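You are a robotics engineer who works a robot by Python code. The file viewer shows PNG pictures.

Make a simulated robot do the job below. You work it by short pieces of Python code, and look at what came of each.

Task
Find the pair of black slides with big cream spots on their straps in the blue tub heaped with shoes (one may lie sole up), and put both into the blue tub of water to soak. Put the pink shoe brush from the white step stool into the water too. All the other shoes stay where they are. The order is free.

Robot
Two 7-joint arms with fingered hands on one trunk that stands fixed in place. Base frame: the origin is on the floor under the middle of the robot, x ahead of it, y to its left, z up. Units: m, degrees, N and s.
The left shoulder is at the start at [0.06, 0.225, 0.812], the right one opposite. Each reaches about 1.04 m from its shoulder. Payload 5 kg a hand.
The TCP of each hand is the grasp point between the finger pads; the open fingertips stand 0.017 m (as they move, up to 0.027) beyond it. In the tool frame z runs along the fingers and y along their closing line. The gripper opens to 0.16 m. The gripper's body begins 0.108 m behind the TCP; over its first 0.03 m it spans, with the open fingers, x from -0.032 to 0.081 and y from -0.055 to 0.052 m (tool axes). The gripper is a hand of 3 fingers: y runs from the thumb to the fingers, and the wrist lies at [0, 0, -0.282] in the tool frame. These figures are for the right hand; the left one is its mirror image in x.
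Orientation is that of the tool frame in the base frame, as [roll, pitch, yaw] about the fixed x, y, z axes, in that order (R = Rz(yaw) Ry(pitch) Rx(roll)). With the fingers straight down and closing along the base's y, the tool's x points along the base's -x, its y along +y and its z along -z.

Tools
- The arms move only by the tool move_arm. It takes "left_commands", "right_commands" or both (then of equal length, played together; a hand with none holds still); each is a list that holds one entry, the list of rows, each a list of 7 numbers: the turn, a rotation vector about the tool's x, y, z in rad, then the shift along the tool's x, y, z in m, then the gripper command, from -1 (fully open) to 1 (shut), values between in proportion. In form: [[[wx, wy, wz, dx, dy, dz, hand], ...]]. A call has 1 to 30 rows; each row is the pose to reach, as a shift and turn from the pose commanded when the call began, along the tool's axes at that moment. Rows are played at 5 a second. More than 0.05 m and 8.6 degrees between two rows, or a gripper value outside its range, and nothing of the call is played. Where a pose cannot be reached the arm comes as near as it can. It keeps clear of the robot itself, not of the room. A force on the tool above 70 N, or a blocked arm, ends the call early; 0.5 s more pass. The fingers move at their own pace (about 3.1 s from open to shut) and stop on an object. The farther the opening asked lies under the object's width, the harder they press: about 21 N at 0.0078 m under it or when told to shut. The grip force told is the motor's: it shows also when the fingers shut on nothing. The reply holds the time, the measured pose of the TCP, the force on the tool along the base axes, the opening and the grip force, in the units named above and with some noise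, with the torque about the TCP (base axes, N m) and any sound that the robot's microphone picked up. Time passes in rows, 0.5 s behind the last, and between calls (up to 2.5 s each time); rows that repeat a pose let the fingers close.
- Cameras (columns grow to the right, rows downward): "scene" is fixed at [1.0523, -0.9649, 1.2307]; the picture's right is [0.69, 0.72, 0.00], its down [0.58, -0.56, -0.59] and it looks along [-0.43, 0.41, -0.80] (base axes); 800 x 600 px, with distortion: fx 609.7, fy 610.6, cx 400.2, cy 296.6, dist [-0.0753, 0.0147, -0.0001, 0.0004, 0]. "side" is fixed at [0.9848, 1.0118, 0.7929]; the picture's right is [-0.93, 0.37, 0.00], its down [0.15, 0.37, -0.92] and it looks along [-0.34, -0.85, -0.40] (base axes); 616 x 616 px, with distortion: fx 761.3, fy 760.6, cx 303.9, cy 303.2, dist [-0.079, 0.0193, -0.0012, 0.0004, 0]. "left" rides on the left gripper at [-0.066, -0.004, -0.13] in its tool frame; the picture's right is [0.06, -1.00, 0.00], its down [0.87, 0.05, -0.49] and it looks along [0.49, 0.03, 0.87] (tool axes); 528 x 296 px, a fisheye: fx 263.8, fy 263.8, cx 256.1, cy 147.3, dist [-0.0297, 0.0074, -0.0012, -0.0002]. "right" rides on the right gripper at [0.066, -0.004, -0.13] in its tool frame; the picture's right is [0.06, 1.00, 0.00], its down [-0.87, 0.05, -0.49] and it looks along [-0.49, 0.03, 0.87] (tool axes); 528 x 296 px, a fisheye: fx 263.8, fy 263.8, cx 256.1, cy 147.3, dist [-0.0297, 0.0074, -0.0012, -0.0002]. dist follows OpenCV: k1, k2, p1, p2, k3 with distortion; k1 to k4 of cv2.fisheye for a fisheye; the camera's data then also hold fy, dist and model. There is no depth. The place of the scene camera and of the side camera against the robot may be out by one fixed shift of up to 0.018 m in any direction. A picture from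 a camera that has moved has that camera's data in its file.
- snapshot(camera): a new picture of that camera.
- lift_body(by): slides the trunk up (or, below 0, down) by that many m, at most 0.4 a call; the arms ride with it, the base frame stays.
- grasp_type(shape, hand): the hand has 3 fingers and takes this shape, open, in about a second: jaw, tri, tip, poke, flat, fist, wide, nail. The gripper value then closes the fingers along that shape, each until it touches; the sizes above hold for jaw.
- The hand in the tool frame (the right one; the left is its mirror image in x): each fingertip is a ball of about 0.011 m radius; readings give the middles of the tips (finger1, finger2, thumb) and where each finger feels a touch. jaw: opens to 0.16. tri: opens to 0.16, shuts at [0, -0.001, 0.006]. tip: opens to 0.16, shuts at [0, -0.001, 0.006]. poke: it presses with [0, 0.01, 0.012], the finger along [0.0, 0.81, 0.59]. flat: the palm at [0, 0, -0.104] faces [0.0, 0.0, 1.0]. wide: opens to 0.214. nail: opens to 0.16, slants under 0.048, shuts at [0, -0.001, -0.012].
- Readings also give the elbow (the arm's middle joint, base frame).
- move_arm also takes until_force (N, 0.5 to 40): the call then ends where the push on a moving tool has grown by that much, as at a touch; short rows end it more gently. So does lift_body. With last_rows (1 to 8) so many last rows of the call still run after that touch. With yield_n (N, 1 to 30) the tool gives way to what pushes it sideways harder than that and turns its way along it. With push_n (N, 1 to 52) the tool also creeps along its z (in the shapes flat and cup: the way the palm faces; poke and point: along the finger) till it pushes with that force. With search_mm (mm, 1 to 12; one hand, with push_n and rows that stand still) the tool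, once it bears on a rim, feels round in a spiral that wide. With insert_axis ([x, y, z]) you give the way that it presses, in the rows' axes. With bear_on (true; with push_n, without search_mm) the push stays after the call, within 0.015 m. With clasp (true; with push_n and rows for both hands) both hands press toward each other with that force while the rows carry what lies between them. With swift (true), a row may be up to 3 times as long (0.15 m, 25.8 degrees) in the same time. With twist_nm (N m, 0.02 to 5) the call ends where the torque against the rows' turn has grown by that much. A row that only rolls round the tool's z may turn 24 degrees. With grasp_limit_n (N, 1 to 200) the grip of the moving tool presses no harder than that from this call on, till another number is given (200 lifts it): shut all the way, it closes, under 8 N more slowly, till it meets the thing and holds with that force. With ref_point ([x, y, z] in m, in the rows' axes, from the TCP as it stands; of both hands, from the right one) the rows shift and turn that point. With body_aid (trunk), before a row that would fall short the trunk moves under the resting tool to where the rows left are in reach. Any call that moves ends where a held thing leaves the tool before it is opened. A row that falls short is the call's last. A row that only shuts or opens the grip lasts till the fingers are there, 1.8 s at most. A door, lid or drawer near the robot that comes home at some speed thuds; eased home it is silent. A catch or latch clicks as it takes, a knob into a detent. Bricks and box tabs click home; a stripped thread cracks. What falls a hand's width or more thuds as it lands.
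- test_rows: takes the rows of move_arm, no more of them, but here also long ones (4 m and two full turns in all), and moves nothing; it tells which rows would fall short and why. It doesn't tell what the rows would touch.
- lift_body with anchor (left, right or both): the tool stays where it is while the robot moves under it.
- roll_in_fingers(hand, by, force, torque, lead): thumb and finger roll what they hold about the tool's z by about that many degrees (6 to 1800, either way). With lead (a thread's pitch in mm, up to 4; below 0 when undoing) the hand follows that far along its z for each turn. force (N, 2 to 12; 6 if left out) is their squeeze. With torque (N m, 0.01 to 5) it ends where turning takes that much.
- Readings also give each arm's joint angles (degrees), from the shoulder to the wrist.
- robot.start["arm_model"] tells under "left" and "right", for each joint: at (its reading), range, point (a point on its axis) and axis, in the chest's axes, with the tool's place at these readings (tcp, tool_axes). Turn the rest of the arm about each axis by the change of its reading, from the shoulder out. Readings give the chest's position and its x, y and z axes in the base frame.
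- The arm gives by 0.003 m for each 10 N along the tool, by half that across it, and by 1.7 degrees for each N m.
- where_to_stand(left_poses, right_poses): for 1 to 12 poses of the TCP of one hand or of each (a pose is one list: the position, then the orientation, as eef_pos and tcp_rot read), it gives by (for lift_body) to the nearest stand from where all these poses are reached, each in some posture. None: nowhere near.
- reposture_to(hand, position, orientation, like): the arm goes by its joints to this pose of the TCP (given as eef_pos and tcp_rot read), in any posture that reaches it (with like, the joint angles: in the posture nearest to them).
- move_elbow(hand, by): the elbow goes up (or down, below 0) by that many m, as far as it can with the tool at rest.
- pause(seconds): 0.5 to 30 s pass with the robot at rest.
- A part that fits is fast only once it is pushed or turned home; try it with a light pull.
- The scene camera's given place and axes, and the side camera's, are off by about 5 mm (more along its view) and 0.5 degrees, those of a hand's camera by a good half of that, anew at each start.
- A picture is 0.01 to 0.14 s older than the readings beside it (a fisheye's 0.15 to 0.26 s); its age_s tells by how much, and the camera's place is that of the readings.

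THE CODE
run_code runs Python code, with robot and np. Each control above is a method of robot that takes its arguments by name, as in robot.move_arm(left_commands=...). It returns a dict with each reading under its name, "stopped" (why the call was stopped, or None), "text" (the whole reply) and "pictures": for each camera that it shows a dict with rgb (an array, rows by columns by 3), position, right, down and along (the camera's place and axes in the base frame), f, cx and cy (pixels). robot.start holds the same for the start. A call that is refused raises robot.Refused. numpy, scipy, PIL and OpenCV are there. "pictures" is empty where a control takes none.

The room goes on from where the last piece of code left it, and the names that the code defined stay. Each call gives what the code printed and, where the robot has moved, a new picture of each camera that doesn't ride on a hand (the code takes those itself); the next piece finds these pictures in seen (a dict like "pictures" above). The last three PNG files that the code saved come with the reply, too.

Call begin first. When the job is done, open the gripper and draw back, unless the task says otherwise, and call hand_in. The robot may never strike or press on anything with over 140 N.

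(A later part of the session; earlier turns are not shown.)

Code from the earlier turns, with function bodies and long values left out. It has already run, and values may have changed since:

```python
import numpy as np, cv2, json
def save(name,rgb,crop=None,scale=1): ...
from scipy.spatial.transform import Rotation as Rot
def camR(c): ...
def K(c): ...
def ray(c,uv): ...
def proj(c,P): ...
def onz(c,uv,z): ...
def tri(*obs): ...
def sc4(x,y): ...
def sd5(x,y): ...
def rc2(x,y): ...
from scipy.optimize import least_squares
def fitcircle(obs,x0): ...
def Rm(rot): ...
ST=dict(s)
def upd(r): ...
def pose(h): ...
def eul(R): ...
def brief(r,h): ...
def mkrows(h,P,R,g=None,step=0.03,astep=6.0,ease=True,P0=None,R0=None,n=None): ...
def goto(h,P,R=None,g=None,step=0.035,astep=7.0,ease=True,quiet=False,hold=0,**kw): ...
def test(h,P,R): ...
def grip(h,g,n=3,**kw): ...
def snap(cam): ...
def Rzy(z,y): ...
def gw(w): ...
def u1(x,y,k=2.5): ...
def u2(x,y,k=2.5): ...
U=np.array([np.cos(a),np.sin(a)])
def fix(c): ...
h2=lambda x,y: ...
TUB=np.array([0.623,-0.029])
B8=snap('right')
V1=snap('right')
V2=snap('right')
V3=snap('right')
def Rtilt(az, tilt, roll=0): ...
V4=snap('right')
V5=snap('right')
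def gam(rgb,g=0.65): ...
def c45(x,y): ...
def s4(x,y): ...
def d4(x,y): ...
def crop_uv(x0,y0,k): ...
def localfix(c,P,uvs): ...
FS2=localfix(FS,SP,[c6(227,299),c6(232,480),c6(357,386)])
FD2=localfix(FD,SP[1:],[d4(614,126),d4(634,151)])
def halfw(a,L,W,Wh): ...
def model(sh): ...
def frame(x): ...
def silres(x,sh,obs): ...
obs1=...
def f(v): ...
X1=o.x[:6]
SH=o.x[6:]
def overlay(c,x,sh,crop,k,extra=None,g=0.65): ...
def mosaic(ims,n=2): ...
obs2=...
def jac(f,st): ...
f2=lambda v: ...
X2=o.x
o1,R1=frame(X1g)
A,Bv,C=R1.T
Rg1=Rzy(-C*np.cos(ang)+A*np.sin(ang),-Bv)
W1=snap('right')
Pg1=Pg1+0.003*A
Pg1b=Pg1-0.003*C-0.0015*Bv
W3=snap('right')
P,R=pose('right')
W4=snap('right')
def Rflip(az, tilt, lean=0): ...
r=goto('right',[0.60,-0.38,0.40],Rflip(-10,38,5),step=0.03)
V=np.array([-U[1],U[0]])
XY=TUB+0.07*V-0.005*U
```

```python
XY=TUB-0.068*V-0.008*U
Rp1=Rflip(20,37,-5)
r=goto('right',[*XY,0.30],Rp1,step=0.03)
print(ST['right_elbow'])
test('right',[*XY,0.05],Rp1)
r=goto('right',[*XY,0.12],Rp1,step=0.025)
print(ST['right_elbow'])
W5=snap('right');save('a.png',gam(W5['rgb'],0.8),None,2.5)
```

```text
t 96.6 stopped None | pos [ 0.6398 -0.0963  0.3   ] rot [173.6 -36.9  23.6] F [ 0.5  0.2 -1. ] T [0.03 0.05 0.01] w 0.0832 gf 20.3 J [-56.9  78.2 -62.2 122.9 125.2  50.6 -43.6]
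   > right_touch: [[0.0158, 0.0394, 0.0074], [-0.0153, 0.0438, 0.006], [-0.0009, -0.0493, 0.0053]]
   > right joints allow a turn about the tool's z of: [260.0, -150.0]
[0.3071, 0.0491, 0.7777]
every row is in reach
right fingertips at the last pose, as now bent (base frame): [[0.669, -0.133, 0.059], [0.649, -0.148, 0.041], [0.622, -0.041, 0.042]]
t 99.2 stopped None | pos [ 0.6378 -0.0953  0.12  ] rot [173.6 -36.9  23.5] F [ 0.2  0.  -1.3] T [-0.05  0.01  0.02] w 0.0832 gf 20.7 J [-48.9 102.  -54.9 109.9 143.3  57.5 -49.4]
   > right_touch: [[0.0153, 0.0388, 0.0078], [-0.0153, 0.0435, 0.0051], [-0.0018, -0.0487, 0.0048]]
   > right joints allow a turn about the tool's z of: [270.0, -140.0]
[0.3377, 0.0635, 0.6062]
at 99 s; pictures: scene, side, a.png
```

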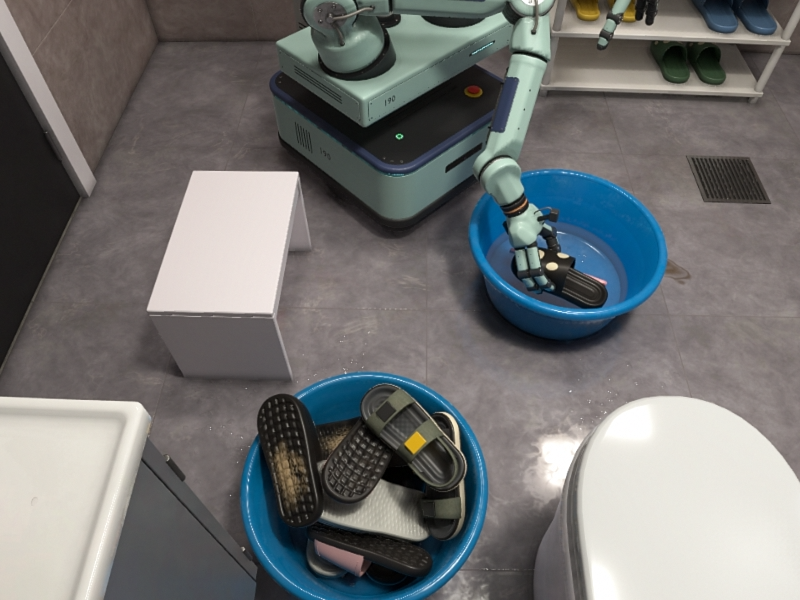

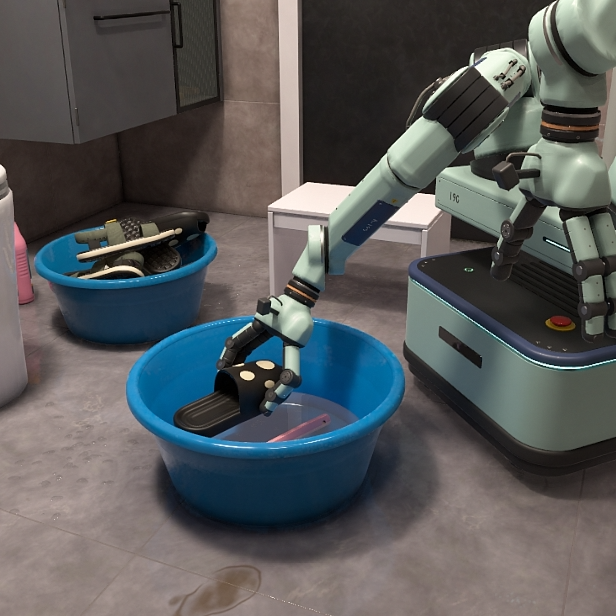

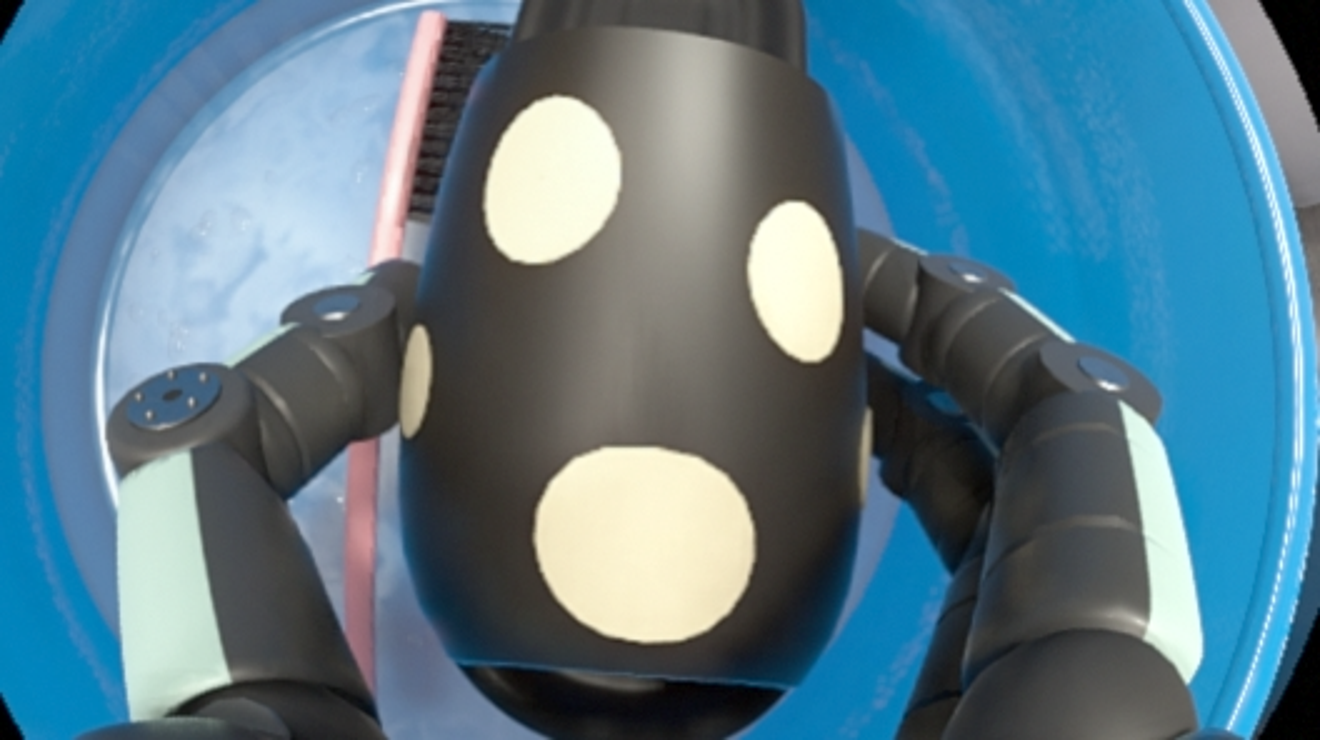

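```python
r=upd(robot.move_elbow(hand='right',by=0.12)); brief(r,'right'); print(ST['right_elbow'])
r=goto('right',[*XY,0.052],Rp1,step=0.008,until_force=3)
print(ST['right_elbow'])
r=upd(robot.pause(seconds=1)); print(r.get('right_mean force'))
W6=snap('right');save('a.png',gam(W6['rgb'],0.8),None,2.5)
```

```text
t 101.1 stopped None | pos [ 0.6381 -0.0958  0.1203] rot [173.8 -36.8  24. ] F [ 0.6  0.1 -2. ] T [-0.07  0.03  0.02] w 0.0832 gf 20.6 J [-27.2  81.5 -30.5 109.8 159.3  46.5 -92.1]
   > right_touch: [[0.0152, 0.0393, 0.0062], [-0.0148, 0.0441, 0.0058], [-0.0005, -0.0491, 0.0044]]
   > right hand out of reach, approached as far as the arm can: row 1
[0.4259, -0.076, 0.6909]
t 104.7 stopped stopped in row 12 (right hand): the force on the tool changed by as much as was asked; the commanded pose now lies on the row's line, as far along as the tool got | pos [ 0.6412 -0.0962  0.0613] rot [173.8 -37.2  23.2] F [-0.2  1.   1.8] T [ 0.01 -0.08  0.  ] w 0.0832 gf 19.9 J [-26.7  91.2 -32.5 102.5 159.7  48.6 -88.1]
   > right_touch: [[0.0154, 0.0385, 0.0064], [-0.0148, 0.0447, 0.0053], [-0.0017, -0.0491, 0.0049]]
   > right joints allow a turn about the tool's z of: [270.0, -130.0]
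   > stopped in row 12 (right hand): the force on the tool changed by as much as was asked; the commanded pose now lies on the row's line, as far along as the tool got
[0.427, -0.0591, 0.6274]
[0.08, 0.21, 1.88]
at 106 s; pictures: scene, side, a.png
```

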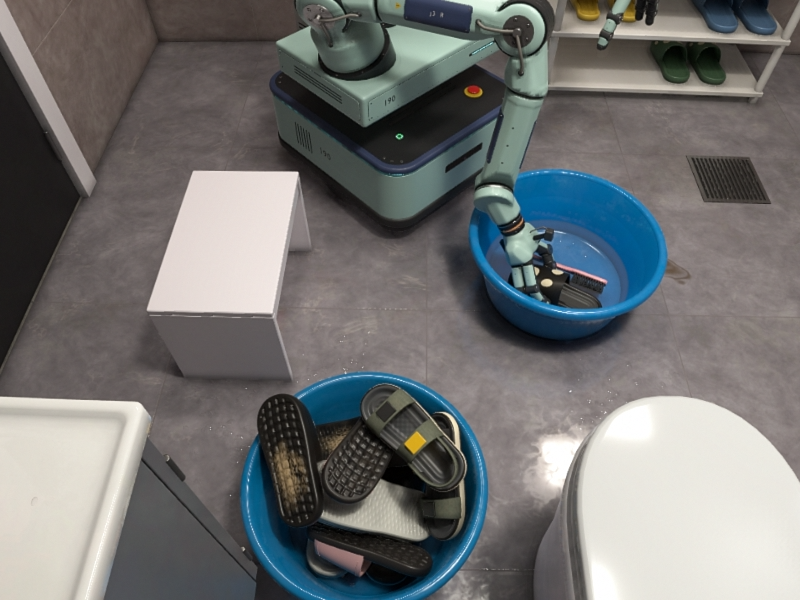

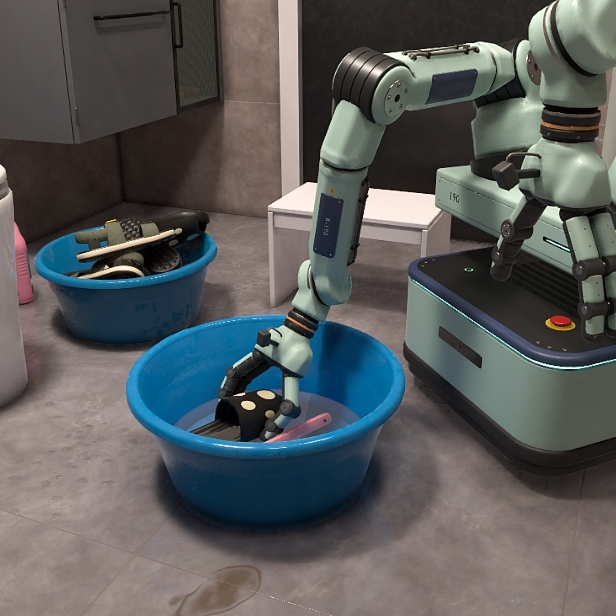

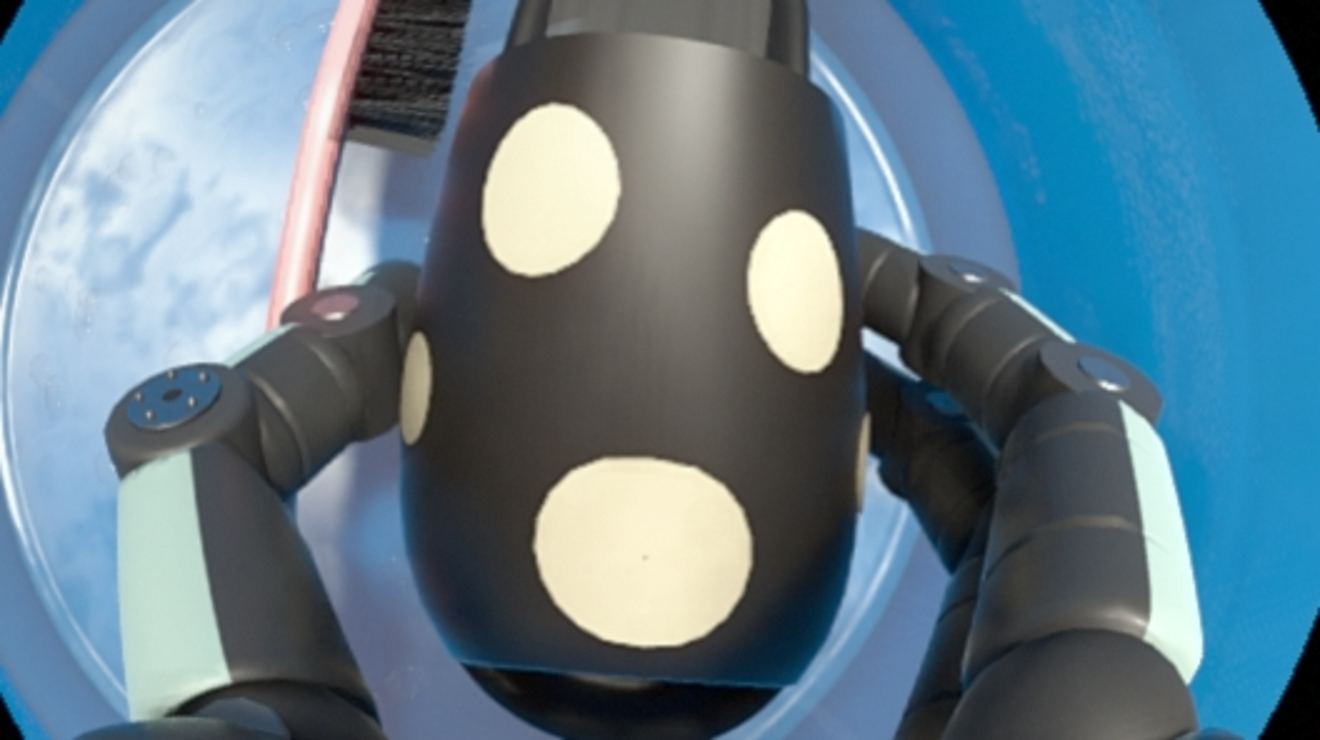

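```python
r=goto('right',[*XY,0.066],Rp1,step=0.004)
r=grip('right',gw(0.118),n=4)
r=upd(robot.pause(seconds=1))
W7=snap('right')
r=goto('right',[*(XY-0.015*U),0.15],Rp1,step=0.012)
r=goto('right',[*(XY-0.015*U),0.32],Rflip(20,25,0),step=0.03)
r=upd(robot.pause(seconds=1))
W8=snap('right');save('a.png',np.vstack([gam(W7['rgb'],0.8),gam(W8['rgb'],0.8)]),None,2)
```

```text
t 106.5 stopped None | pos [ 0.6364 -0.0932  0.0656] rot [173.5 -36.8  24. ] F [ 0.   0.4 -0.3] T [ 0.   -0.07  0.05] w 0.0832 gf 19.6 J [-27.4  90.7 -32.6 103.3 159.5  48.5 -88.2]
   > right_touch: [[0.0147, 0.0387, 0.007], [-0.0139, 0.0442, 0.0061], [-0.0015, -0.0488, 0.0061]]
   > right joints allow a turn about the tool's z of: [270.0, -130.0]
t 108.3 stopped None | pos [ 0.6365 -0.0933  0.0652] rot [173.6 -36.7  24. ] F [0.  0.1 0.1] T [ 0.   -0.01 -0.01] w 0.1185 gf 0.0 J [-27.3  90.6 -32.5 103.2 159.5  48.2 -88.1]
   > right joints allow a turn about the tool's z of: [270.0, -130.0]
t 112.0 stopped None | pos [ 0.6265 -0.1032  0.1505] rot [173.6 -36.7  24. ] F [-1.3  0.1  0. ] T [ 0.01  0.02 -0.01] w 0.1185 gf 0.0 J [-31.1  79.  -34.  115.1 156.1  48.2 -88.2]
   > right joints allow a turn about the tool's z of: [280.0, -140.0]
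t 114.3 stopped None | pos [ 0.6245 -0.0993  0.3185] rot [179.8 -25.1  19.9] F [0.1 0.2 0.5] T [0.01 0.02 0.01] w 0.1185 gf 0.1 J [-28.9  47.8 -25.5 117.3 137.3   5.  -58.8]
   > right joints allow a turn about the tool's z of: [250.0, -150.0]
at 115 s; pictures: scene, side, a.png
```

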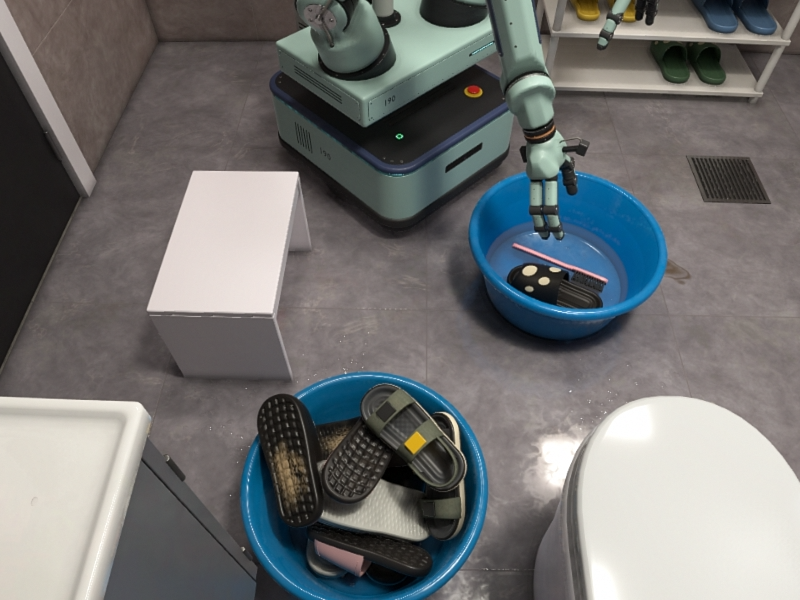

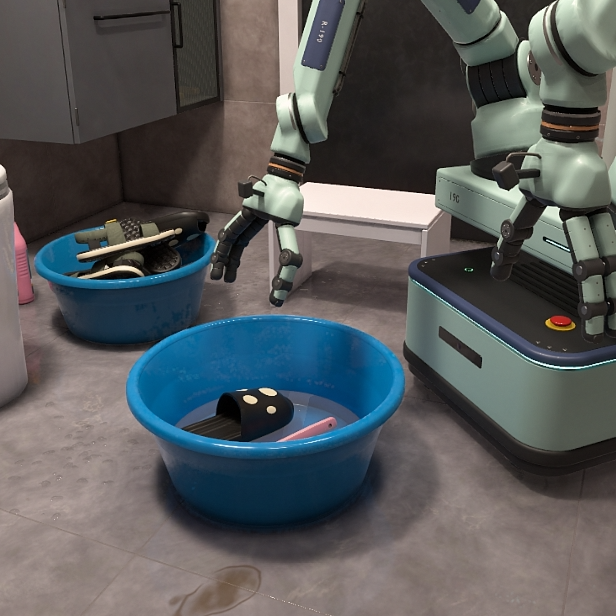

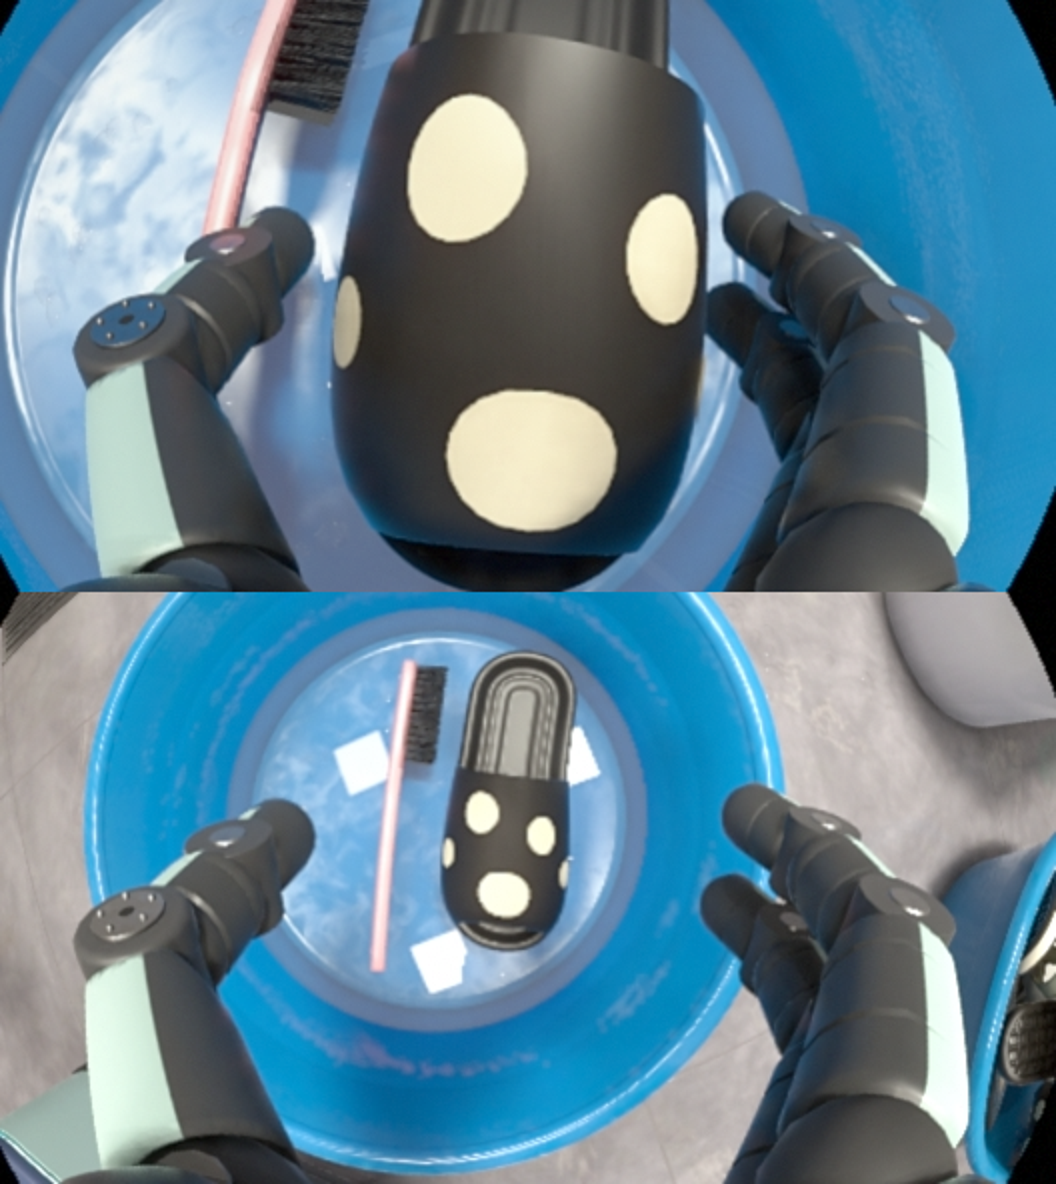

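```python
test('right',[0.60,-0.40,0.41],Rflip(-10,15,0))
r=goto('right',[0.60,-0.40,0.41],Rflip(-10,15,0))
print(ST['right_elbow'])
r=goto('right',[0.64,-0.70,0.40],Rflip(-35,20,-15),g=gw(0.15))
print(ST['right_elbow'])
robot.pause(seconds=0.5); Y1=snap('right')
r=goto('right',[0.58,-0.85,0.35],Rflip(-30,25,20))
print(ST['right_elbow'])
robot.pause(seconds=0.5); Y2=snap('right')
save('a.png',overlay(Y1,X2,SH,(0,0,528,296),3));save('b.png',overlay(Y2,X2,SH,(0,0,528,296),3))
```

```text
every row is in reach
right fingertips at the last pose, as now bent (base frame): [[0.605, -0.472, 0.407], [0.576, -0.467, 0.4], [0.614, -0.331, 0.405]]
t 118.4 stopped None | pos [ 0.6005 -0.4022  0.4113] rot [-179.9  -14.7   -9.7] F [0.3 0.4 0.6] T [-0.02  0.01 -0.04] w 0.1185 gf 0.0 J [ 18.   26.    3.  108.9 150.3 -34.7 -58.2]
   > right joints allow a turn about the tool's z of: [240.0, -160.0]
[0.2591, -0.4029, 0.9121]
t 121.4 stopped None | pos [ 0.6386 -0.6973  0.3977] rot [164.3 -19.1 -29.7] F [-0.1 -0.5  0.2] T [ 0.01 -0.01  0.01] w 0.1498 gf 0.0 J [ 30.1  41.3  -1.9  73.5 146.4 -49.5 -48.3]
   > right joints allow a turn about the tool's z of: [230.0, -140.0]
[0.3132, -0.4577, 0.8201]
t 124.0 stopped None | pos [ 0.5813 -0.8501  0.3512] rot [-158.3  -23.2  -39. ] F [-0.1  0.5  0.2] T [ 0.03 -0.01 -0.01] w 0.1496 gf 0.1 J [ 72.4  64.1  54.5  35.4 165.1 -70.9 -88.7]
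   > right joints allow a turn about the tool's z of: [260.0, -90.0]
[0.2035, -0.5996, 0.6367]
at 124 s; pictures: scene, side, a.png, b.png
```

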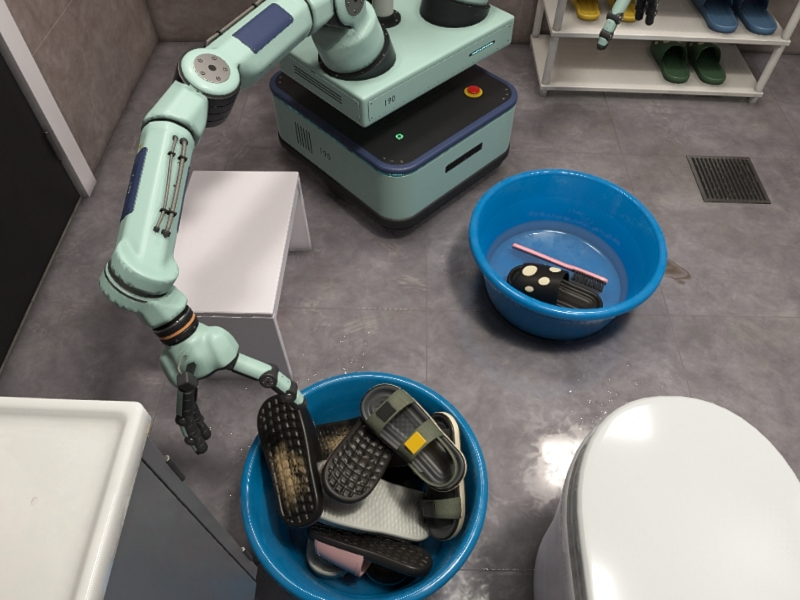

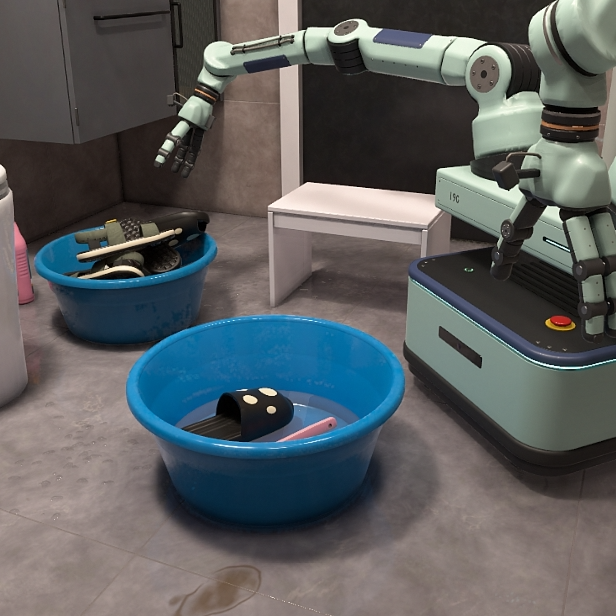

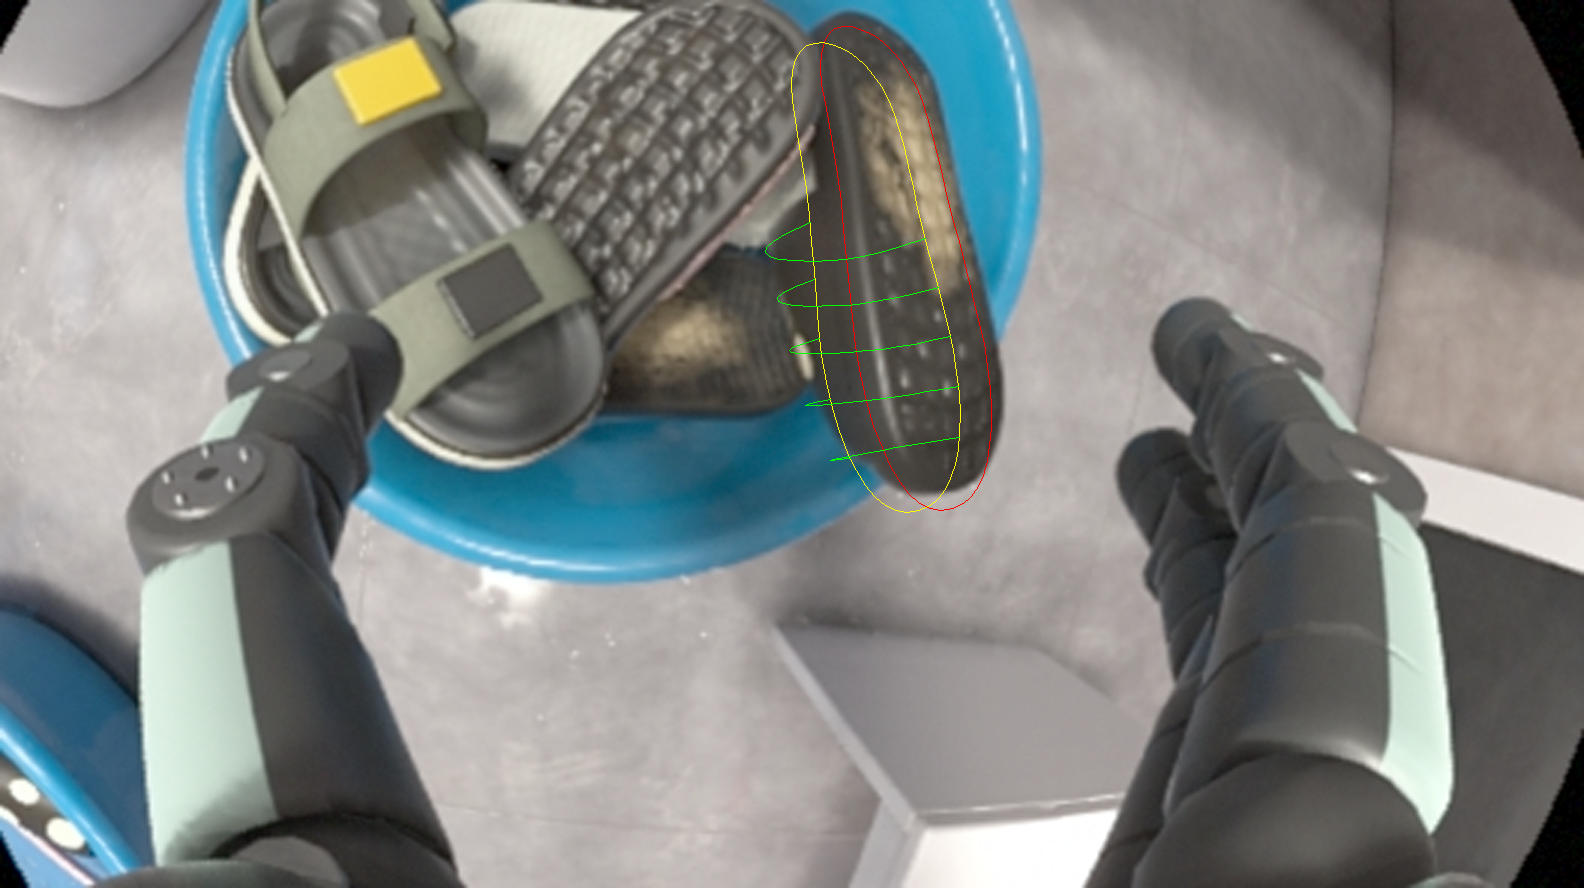

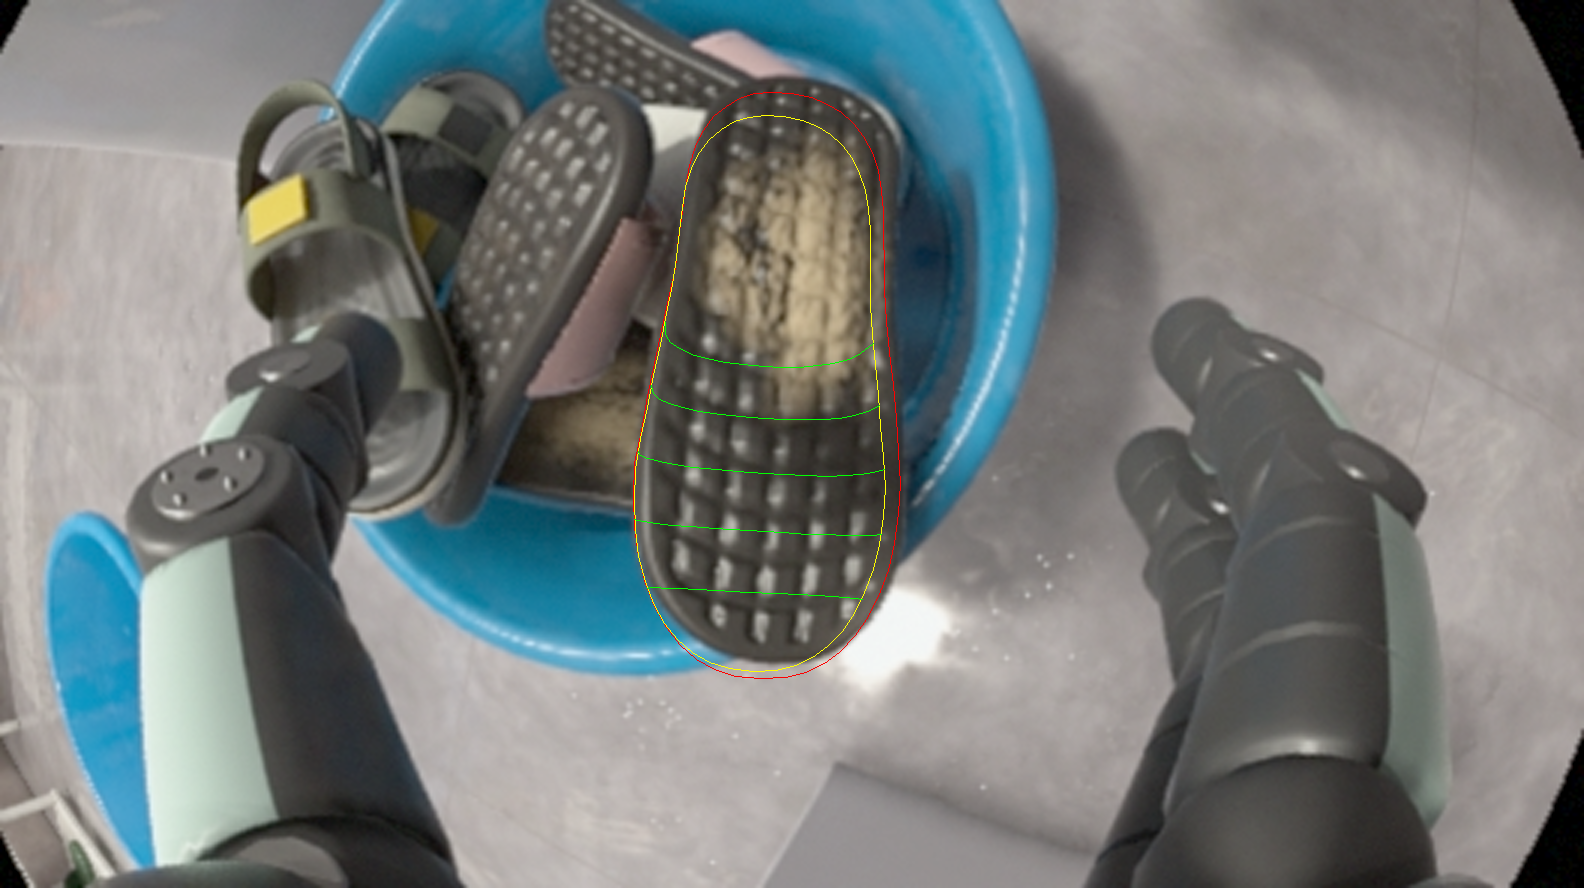

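```python
t3=crop_uv(0,0,3)
obs1b=obs1+[(W1,[t3(*p) for p in [(775,96),(700,120),(660,185),(645,285),(612,400),(597,520),(597,610),(630,705),(700,770),(770,783),(850,745),(895,670),(910,560),(903,380),(892,200),(860,125)]])]
S2=seen['scene'];FS3=dict(FS2);FS3['rgb']=S2['rgb'];FD3=dict(FD2);FD3['rgb']=seen['side']['rgb']
obs2b=obs2+[(Y1,[t3(*p) for p in [(850,12),(900,35),(935,90),(965,220),(998,340),(1002,420),(975,475),(930,493),(880,478),(835,440),(808,385),(780,290),(775,230)]]),
(Y2,[t3(*p) for p in [(785,76),(725,98),(692,165),(668,310),(637,450),(637,550),(680,630),(765,664),(850,635),(895,560),(903,450),(897,300),(903,170),(865,100)]])]
def f(v): return np.r_[silres(v[:6],v[12:],obs1b),silres(v[6:12],v[12:],obs2b),(v[12:]-SH)*100]
o=least_squares(f,np.r_[X1,X2,SH],x_scale=([.01]*3+[5]*3)*2+[.01]*8,jac=jac(f,([.001]*3+[.3]*3)*2+[.001]*8))
print(o.x,np.sqrt((o.fun**2).mean()));X2=o.x[6:12];SH2=o.x[12:]
rim,e=fitcircle([(Y1,[t3(*p) for p in [(186,150),(215,300),(450,555),(600,582),(760,560),(1041,150),(1020,280)]]),(Y2,[t3(*p) for p in [(1056,210),(1000,10),(1020,410),(930,535),(630,675),(480,635),(380,550),(360,30)]]),(V2,[u1(*p) for p in [(880,12),(700,75),(1100,125),(830,590),(680,555)]]),(V1,[u1(*p) for p in [(680,5),(420,145),(680,578),(900,495),(960,180)]]),(V3,[u1(*p) for p in [(880,288),(780,714),(580,635),(680,325)]])],[0.73,-0.75,0.18,0.22]);print(rim,e)
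print('pink strap corners',tri((Y2,t3(527,395)),(V2,u1(893,262)),(V4,c45(1312,265)),(V5,c45(942,397))),tri((Y2,t3(628,217)),(V2,u1(815,405)),(V4,c45(1060,468)),(V5,c45(820,672))))
o2,R2=frame(X2)
th=np.radians(np.arange(170,280,8));RP=np.c_[rim[0]+(rim[3]-.011)*np.cos(th),rim[1]+(rim[3]-.011)*np.sin(th),np.full(len(th),rim[2])]
print('rim centre line in slide frame');print((RP-o2)@R2)
save('a.png',mosaic([overlay(Y1,X2,SH2,(200,0,380,190),3,RP),overlay(Y2,X2,SH2,(160,10,370,240),2.6,RP),overlay(V4,X2,SH2,(210,0,390,180),3,RP),overlay(V5,X2,SH2,(140,40,320,220),3,RP),overlay(FS3,X2,SH2,(225,380,365,560),3.3,RP),overlay(FD3,X2,SH2,(110,170,220,260),5,RP)],3))
```

```text
[  0.5193  -0.8053   0.2259  19.9441   9.9871 -44.1422   0.5134  -0.7739
   0.2389 206.7577  13.0069 -26.3096   0.2349   0.0995   0.0789   0.02
   0.0225   0.1328   0.0458   0.0746] 2.462752247000753
[ 0.7284 -0.7486  0.1721  0.2208] 0.017487737761296807
pink strap corners (array([ 0.6536, -0.7094,  0.2043]), [0.0019, 0.002, 0.001, 0.0011]) (array([ 0.6835, -0.7954,  0.23  ]), [0.0037, 0.0046, 0.0014, 0.002])
rim centre line in slide frame
[[-0.0043 -0.0214  0.0887]
 [ 0.0056  0.0021  0.0743]
 [ 0.0191  0.0237  0.0599]
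 [ 0.036   0.043   0.0458]
 [ 0.0559  0.0597  0.0322]
 [ 0.0785  0.0733  0.0195]
 [ 0.1033  0.0837  0.0079]
 [ 0.1298  0.0906 -0.0025]
 [ 0.1575  0.0939 -0.0113]
 [ 0.1859  0.0935 -0.0185]
 [ 0.2144  0.0895 -0.0238]
 [ 0.2425  0.0819 -0.0272]
 [ 0.2696  0.0709 -0.0287]
 [ 0.2951  0.0566 -0.0281]]
at 124 s; pictures: a.png
```

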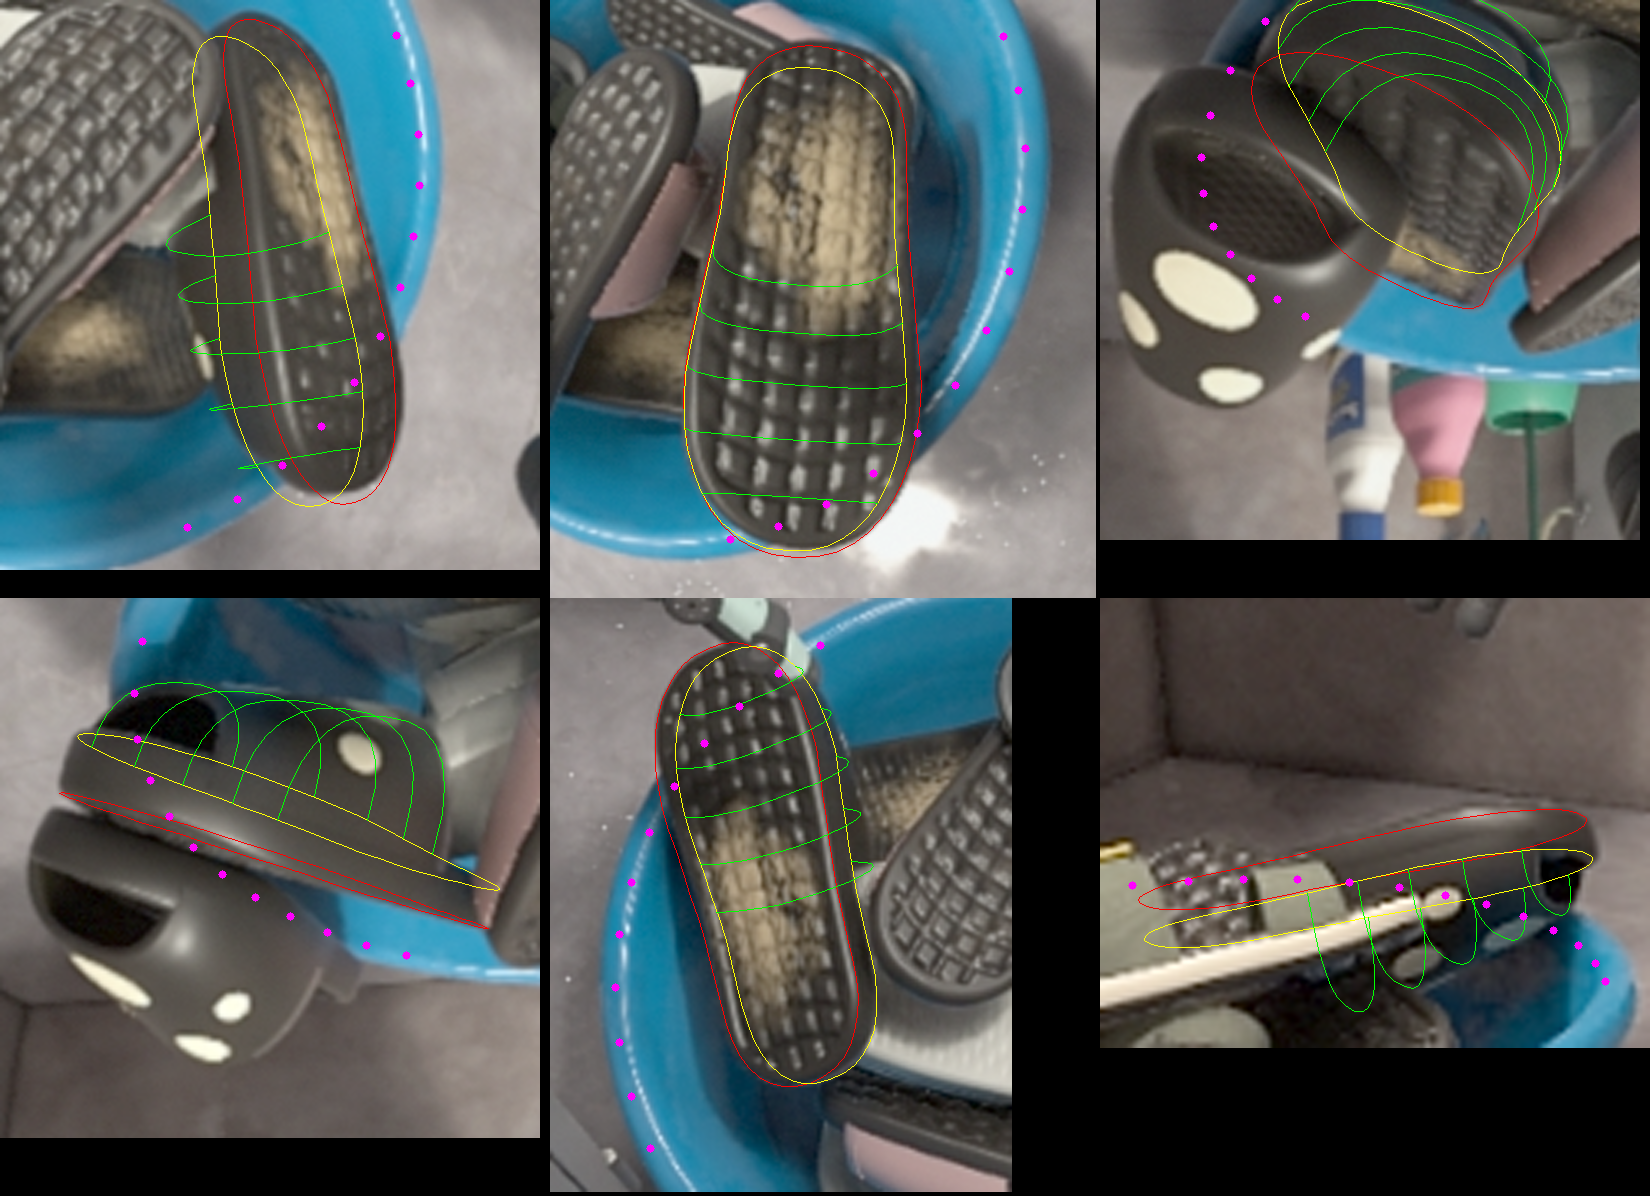

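```python
obs3=[(Y2,[t3(*p) for p in [(590,84),(640,110),(655,165),(490,485),(450,527),(455,260),(500,160),(545,105),(660,240),(632,320),(600,380)]]),
(V2,[u1(*p) for p in [(985,115),(955,130),(925,195),(805,430),(815,460),(850,475),(885,460),(940,400),(853,257),(826,325),(803,390)]]),
(V4,[c45(*p) for p in [(1020,490),(1050,527),(1150,510),(1230,475),(1045,390),(1120,250),(1220,145)]]),
(V5,[c45(*p) for p in [(822,680),(880,730),(1000,700),(1130,590),(1080,10),(1020,200),(890,310),(850,440),(803,600)]]),
(Y1,[t3(*p) for p in [(800,40),(822,95),(800,150),(690,275),(610,350),(520,170),(600,50)]]),
(FS2,[s4(*p) for p in [(590,610),(520,585),(485,520),(520,430),(640,275),(670,570),(770,420)]])]
sh3=np.array([0.24,0.095,0.08,0.018,0.035,0.125,0.045,0.06])
def f(v): return np.r_[silres(v[:6],v[6:],obs3),(v[6:]-sh3)*150]
best=None
for r0 in (150,180,210):
    o=least_squares(f,np.r_[0.72,-0.81,0.25,r0,20,105,sh3],x_scale=[.01]*3+[5]*3+[.01]*8,jac=jac(f,[.001]*3+[.3]*3+[.001]*8))
    print(o.x,np.sqrt((o.fun**2).mean()))
    if best is None or o.cost<best.cost: best=o
X3=best.x[:6];SH3=best.x[6:]
save('a.png',mosaic([overlay(Y1,X3,SH3,(130,0,310,190),3),overlay(Y2,X3,SH3,(100,10,310,200),2.6),overlay(V4,X3,SH3,(310,0,490,180),3),overlay(V5,X3,SH3,(260,0,440,180),3),overlay(FS3,X3,SH3,(280,380,440,540),3.3),overlay(V2,X3,SH3,(280,30,460,210),3)],3))
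# finger joint places in the tool frame from the hand camera
cam=dict(W3);cam['position']=np.array([0.066,-0.004,-0.13]);cam['right']=np.array([0.063,0.998,0]);cam['down']=np.array([-0.869,0.055,-0.492]);cam['along']=np.array([-0.491,0.031,0.871])
def onx(uv,x):
    o,d=ray(cam,uv);return o+d*(x-o[0])/d[0]
print('w83 thumb',onx(u1(335,307),0.013),onx(u1(175,396),0.015),'finger',onx(u1(966,273),0.027),onx(u1(1105,374),0.029))
print('w127 thumb',onx(t3(320,367),0.013),onx(t3(187,481),0.015),'finger',onx(t3(1255,350),0.027),onx(t3(1373,470),0.029))
```

```text
[  0.7289  -0.8145   0.2309 186.1718  14.4783 108.0974   0.2518   0.0923
   0.0769   0.0046   0.0386   0.125    0.0378   0.0659] 2.1497077784369885
[  0.7289  -0.8145   0.2309 186.1566  14.4763 108.1027   0.2518   0.0923
   0.0769   0.0046   0.0386   0.125    0.0378   0.0659] 2.1496829759476066
[  0.7289  -0.8145   0.2309 186.1432  14.4774 108.1011   0.2518   0.0923
   0.0769   0.0046   0.0386   0.1249   0.0378   0.0658] 2.149688208765073
w83 thumb [ 0.013  -0.0626 -0.0174] [ 0.015  -0.0763 -0.0568] finger [ 0.027   0.0659 -0.0129] [ 0.029   0.0705 -0.0579]
w127 thumb [ 0.013  -0.0794 -0.0178] [ 0.015  -0.0794 -0.0587] finger [ 0.027   0.0845 -0.0178] [ 0.029   0.076  -0.0628]
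at 124 s; pictures: a.png
```

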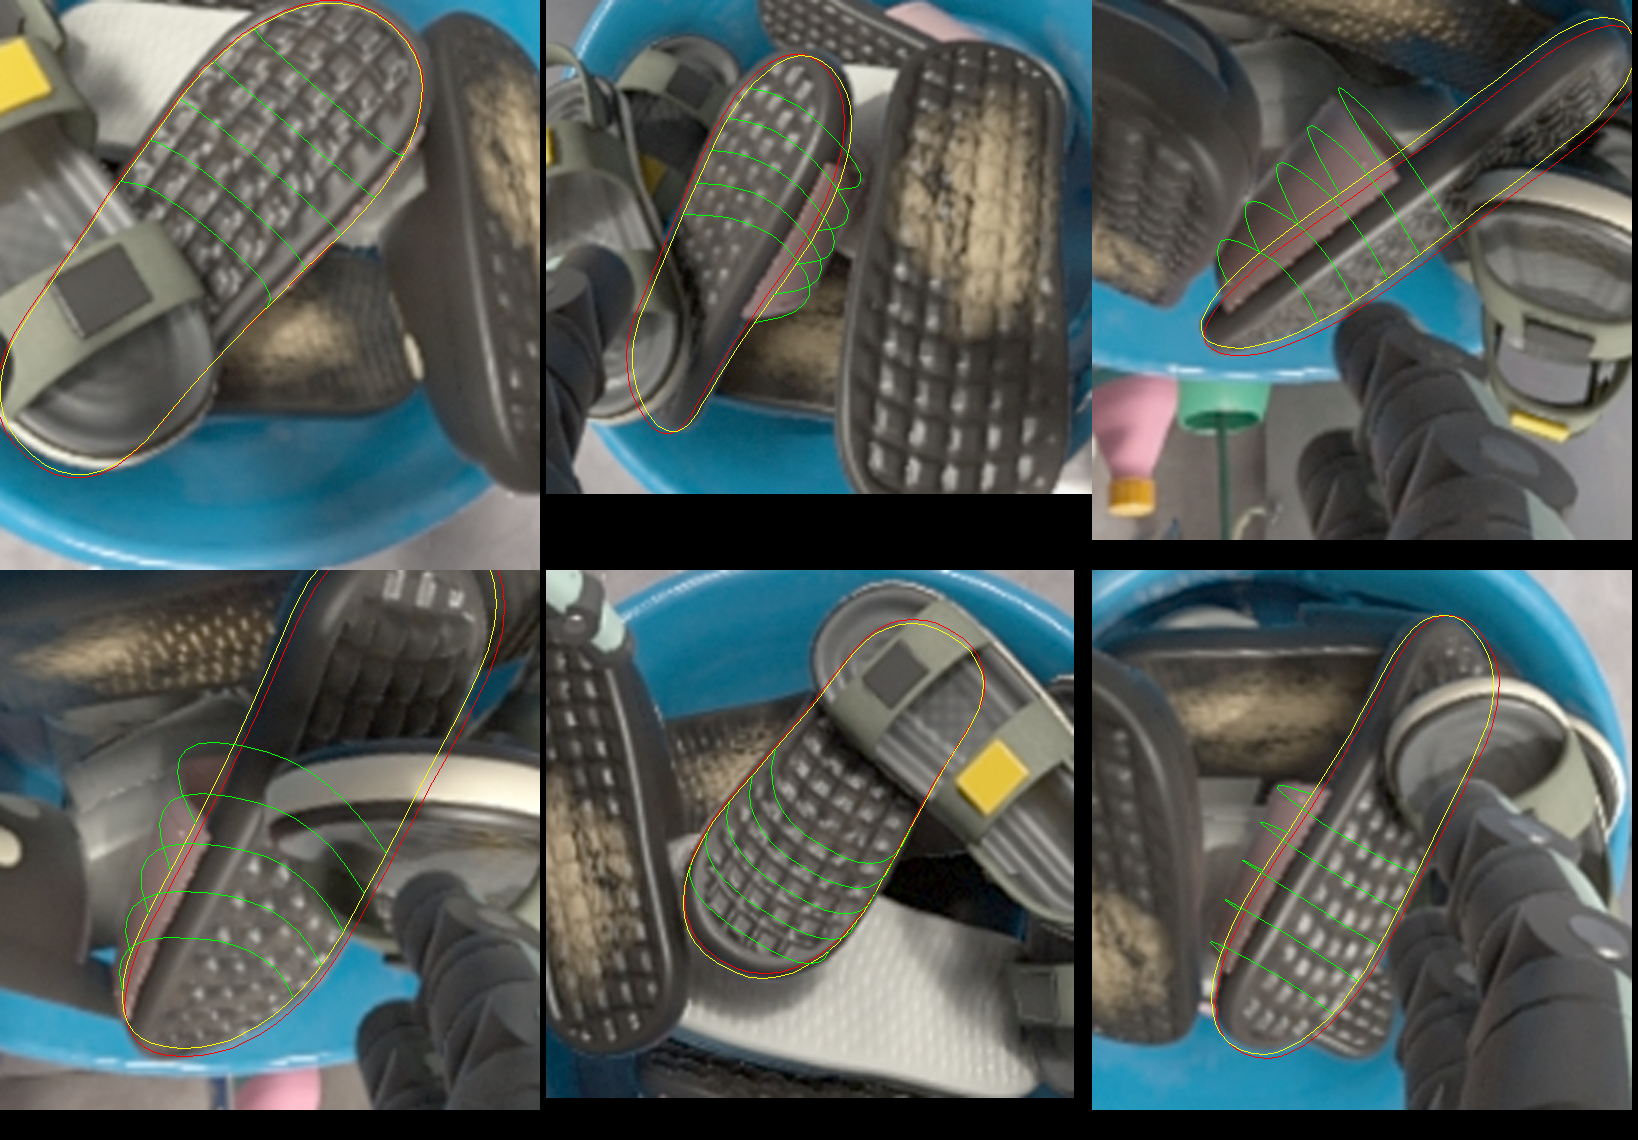

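```python
from scipy.spatial import cKDTree
o3,R3=frame(X3);so3,st3=model(SH3)
def dens(P,n=5): return np.vstack([P[:-1]+(P[1:]-P[:-1])*t for t in np.linspace(0,1,n)])
pk=[dens(o3+so3@R3.T),dens(o3+so3@R3.T)+[0,0,0.008]]+[dens(o3+st3[i*15:i*15+15]@R3.T) for i in range(5)]
e=np.linspace([0.6536,-0.7094,0.2043],[0.6835,-0.7954,0.23],20);pk+=[e,e+[0,0,0.014]]
PK=cKDTree(np.vstack(pk))
def fingers(w):
    out=[]
    for x,sg in ((0.015,1),(-0.015,1),(0,-1)):
        J=np.array([[x,sg*(w/2+0.0115),0.006,0.011],[x,sg*(w/2+0.02),-0.017,0.013],[x,sg*(0.076+(w-0.083)*0.08),-0.058,0.016]])
        out.append(np.vstack([np.linspace(J[0],J[1],4),np.linspace(J[1],J[2],5)]))
    return np.vstack(out)
def clear(P,R,w):
    F=fingers(w);Q=P+F[:,:3]@R.T
    dr=np.hypot(np.hypot(Q[:,0]-rim[0],Q[:,1]-rim[1])-(rim[3]-0.011),Q[:,2]-rim[2])-0.011-F[:,3]
    dp=PK.query(Q)[0]-F[:,3]
    return dr.min(),dp.min()
A2=R2[:,0];IN2=-R2[:,1];N2=-R2[:,2]
def grasp2(a,c,tilt,mis,skew,flip):
    F=np.array([A2,IN2,N2]).T@Rot.from_euler('z',skew,degrees=True).as_matrix()@Rot.from_euler('x',-mis,degrees=True).as_matrix()
    R=F@Rtilt(0,tilt,180 if flip else 0)
    return o2+R2@[a,0,c]-0.006*R[:,2],R
res=[]
for flip in (0,1):
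  for a in np.arange(0.09,0.136,0.005):
    for mis in (0,6,12):
      for skew in (0,6,12,18):
        P,R=grasp2(a,0.016,35,mis,skew,flip); cr,cp=clear(P,R,0.108)
        res.append((min(cr,cp),flip,a,mis,skew,cr,cp,np.linalg.norm(P-0.282*R[:,2]-[0.06,-0.225,0.612])))
res=np.array(res)
for flip in (0,1):
  for sk in (0,6,12,18):
    q=res[(res[:,1]==flip)&(res[:,4]==sk)]
    for mis in (6,12):
        qq=q[q[:,3]==mis];print(qq[qq[:,0].argmax()])
```

```text
[-0.0049  0.      0.115   6.      0.     -0.0049 -0.0013  0.7614]
[-0.0007  0.      0.11   12.      0.     -0.0007  0.0005  0.7459]
[-0.0043  0.      0.125   6.      6.     -0.0043 -0.0038  0.7764]
[ 0.0003  0.      0.115  12.      6.      0.0003  0.0013  0.754 ]
[-0.0044  0.      0.115   6.     12.     -0.0044  0.0082  0.776 ]
[ 0.0012  0.      0.12   12.     12.      0.0012  0.0027  0.7642]
[-0.0032  0.      0.135   6.     18.     -0.0032 -0.0011  0.8031]
[ 0.0024  0.      0.12   12.     18.      0.0024  0.0083  0.772 ]
[-0.0091  1.      0.135   6.      0.     -0.0091 -0.0073  0.779 ]
[-0.0049  1.      0.13   12.      0.     -0.0048 -0.0049  0.7637]
[-0.0105  1.      0.135   6.      6.     -0.0105 -0.0028  0.7851]
[-0.0051  1.      0.135  12.      6.     -0.0051 -0.0036  0.7716]
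[-0.0107  1.      0.135   6.     12.     -0.0107  0.0024  0.7932]
[-0.0061  1.      0.13   12.     12.     -0.0061  0.0054  0.7729]
[-0.0105  1.      0.135   6.     18.     -0.0105  0.0081  0.8031]
[-0.0066  1.      0.12   12.     18.     -0.0066  0.0184  0.772 ]
at 124 s; pictures: none, as the robot has not moved
```

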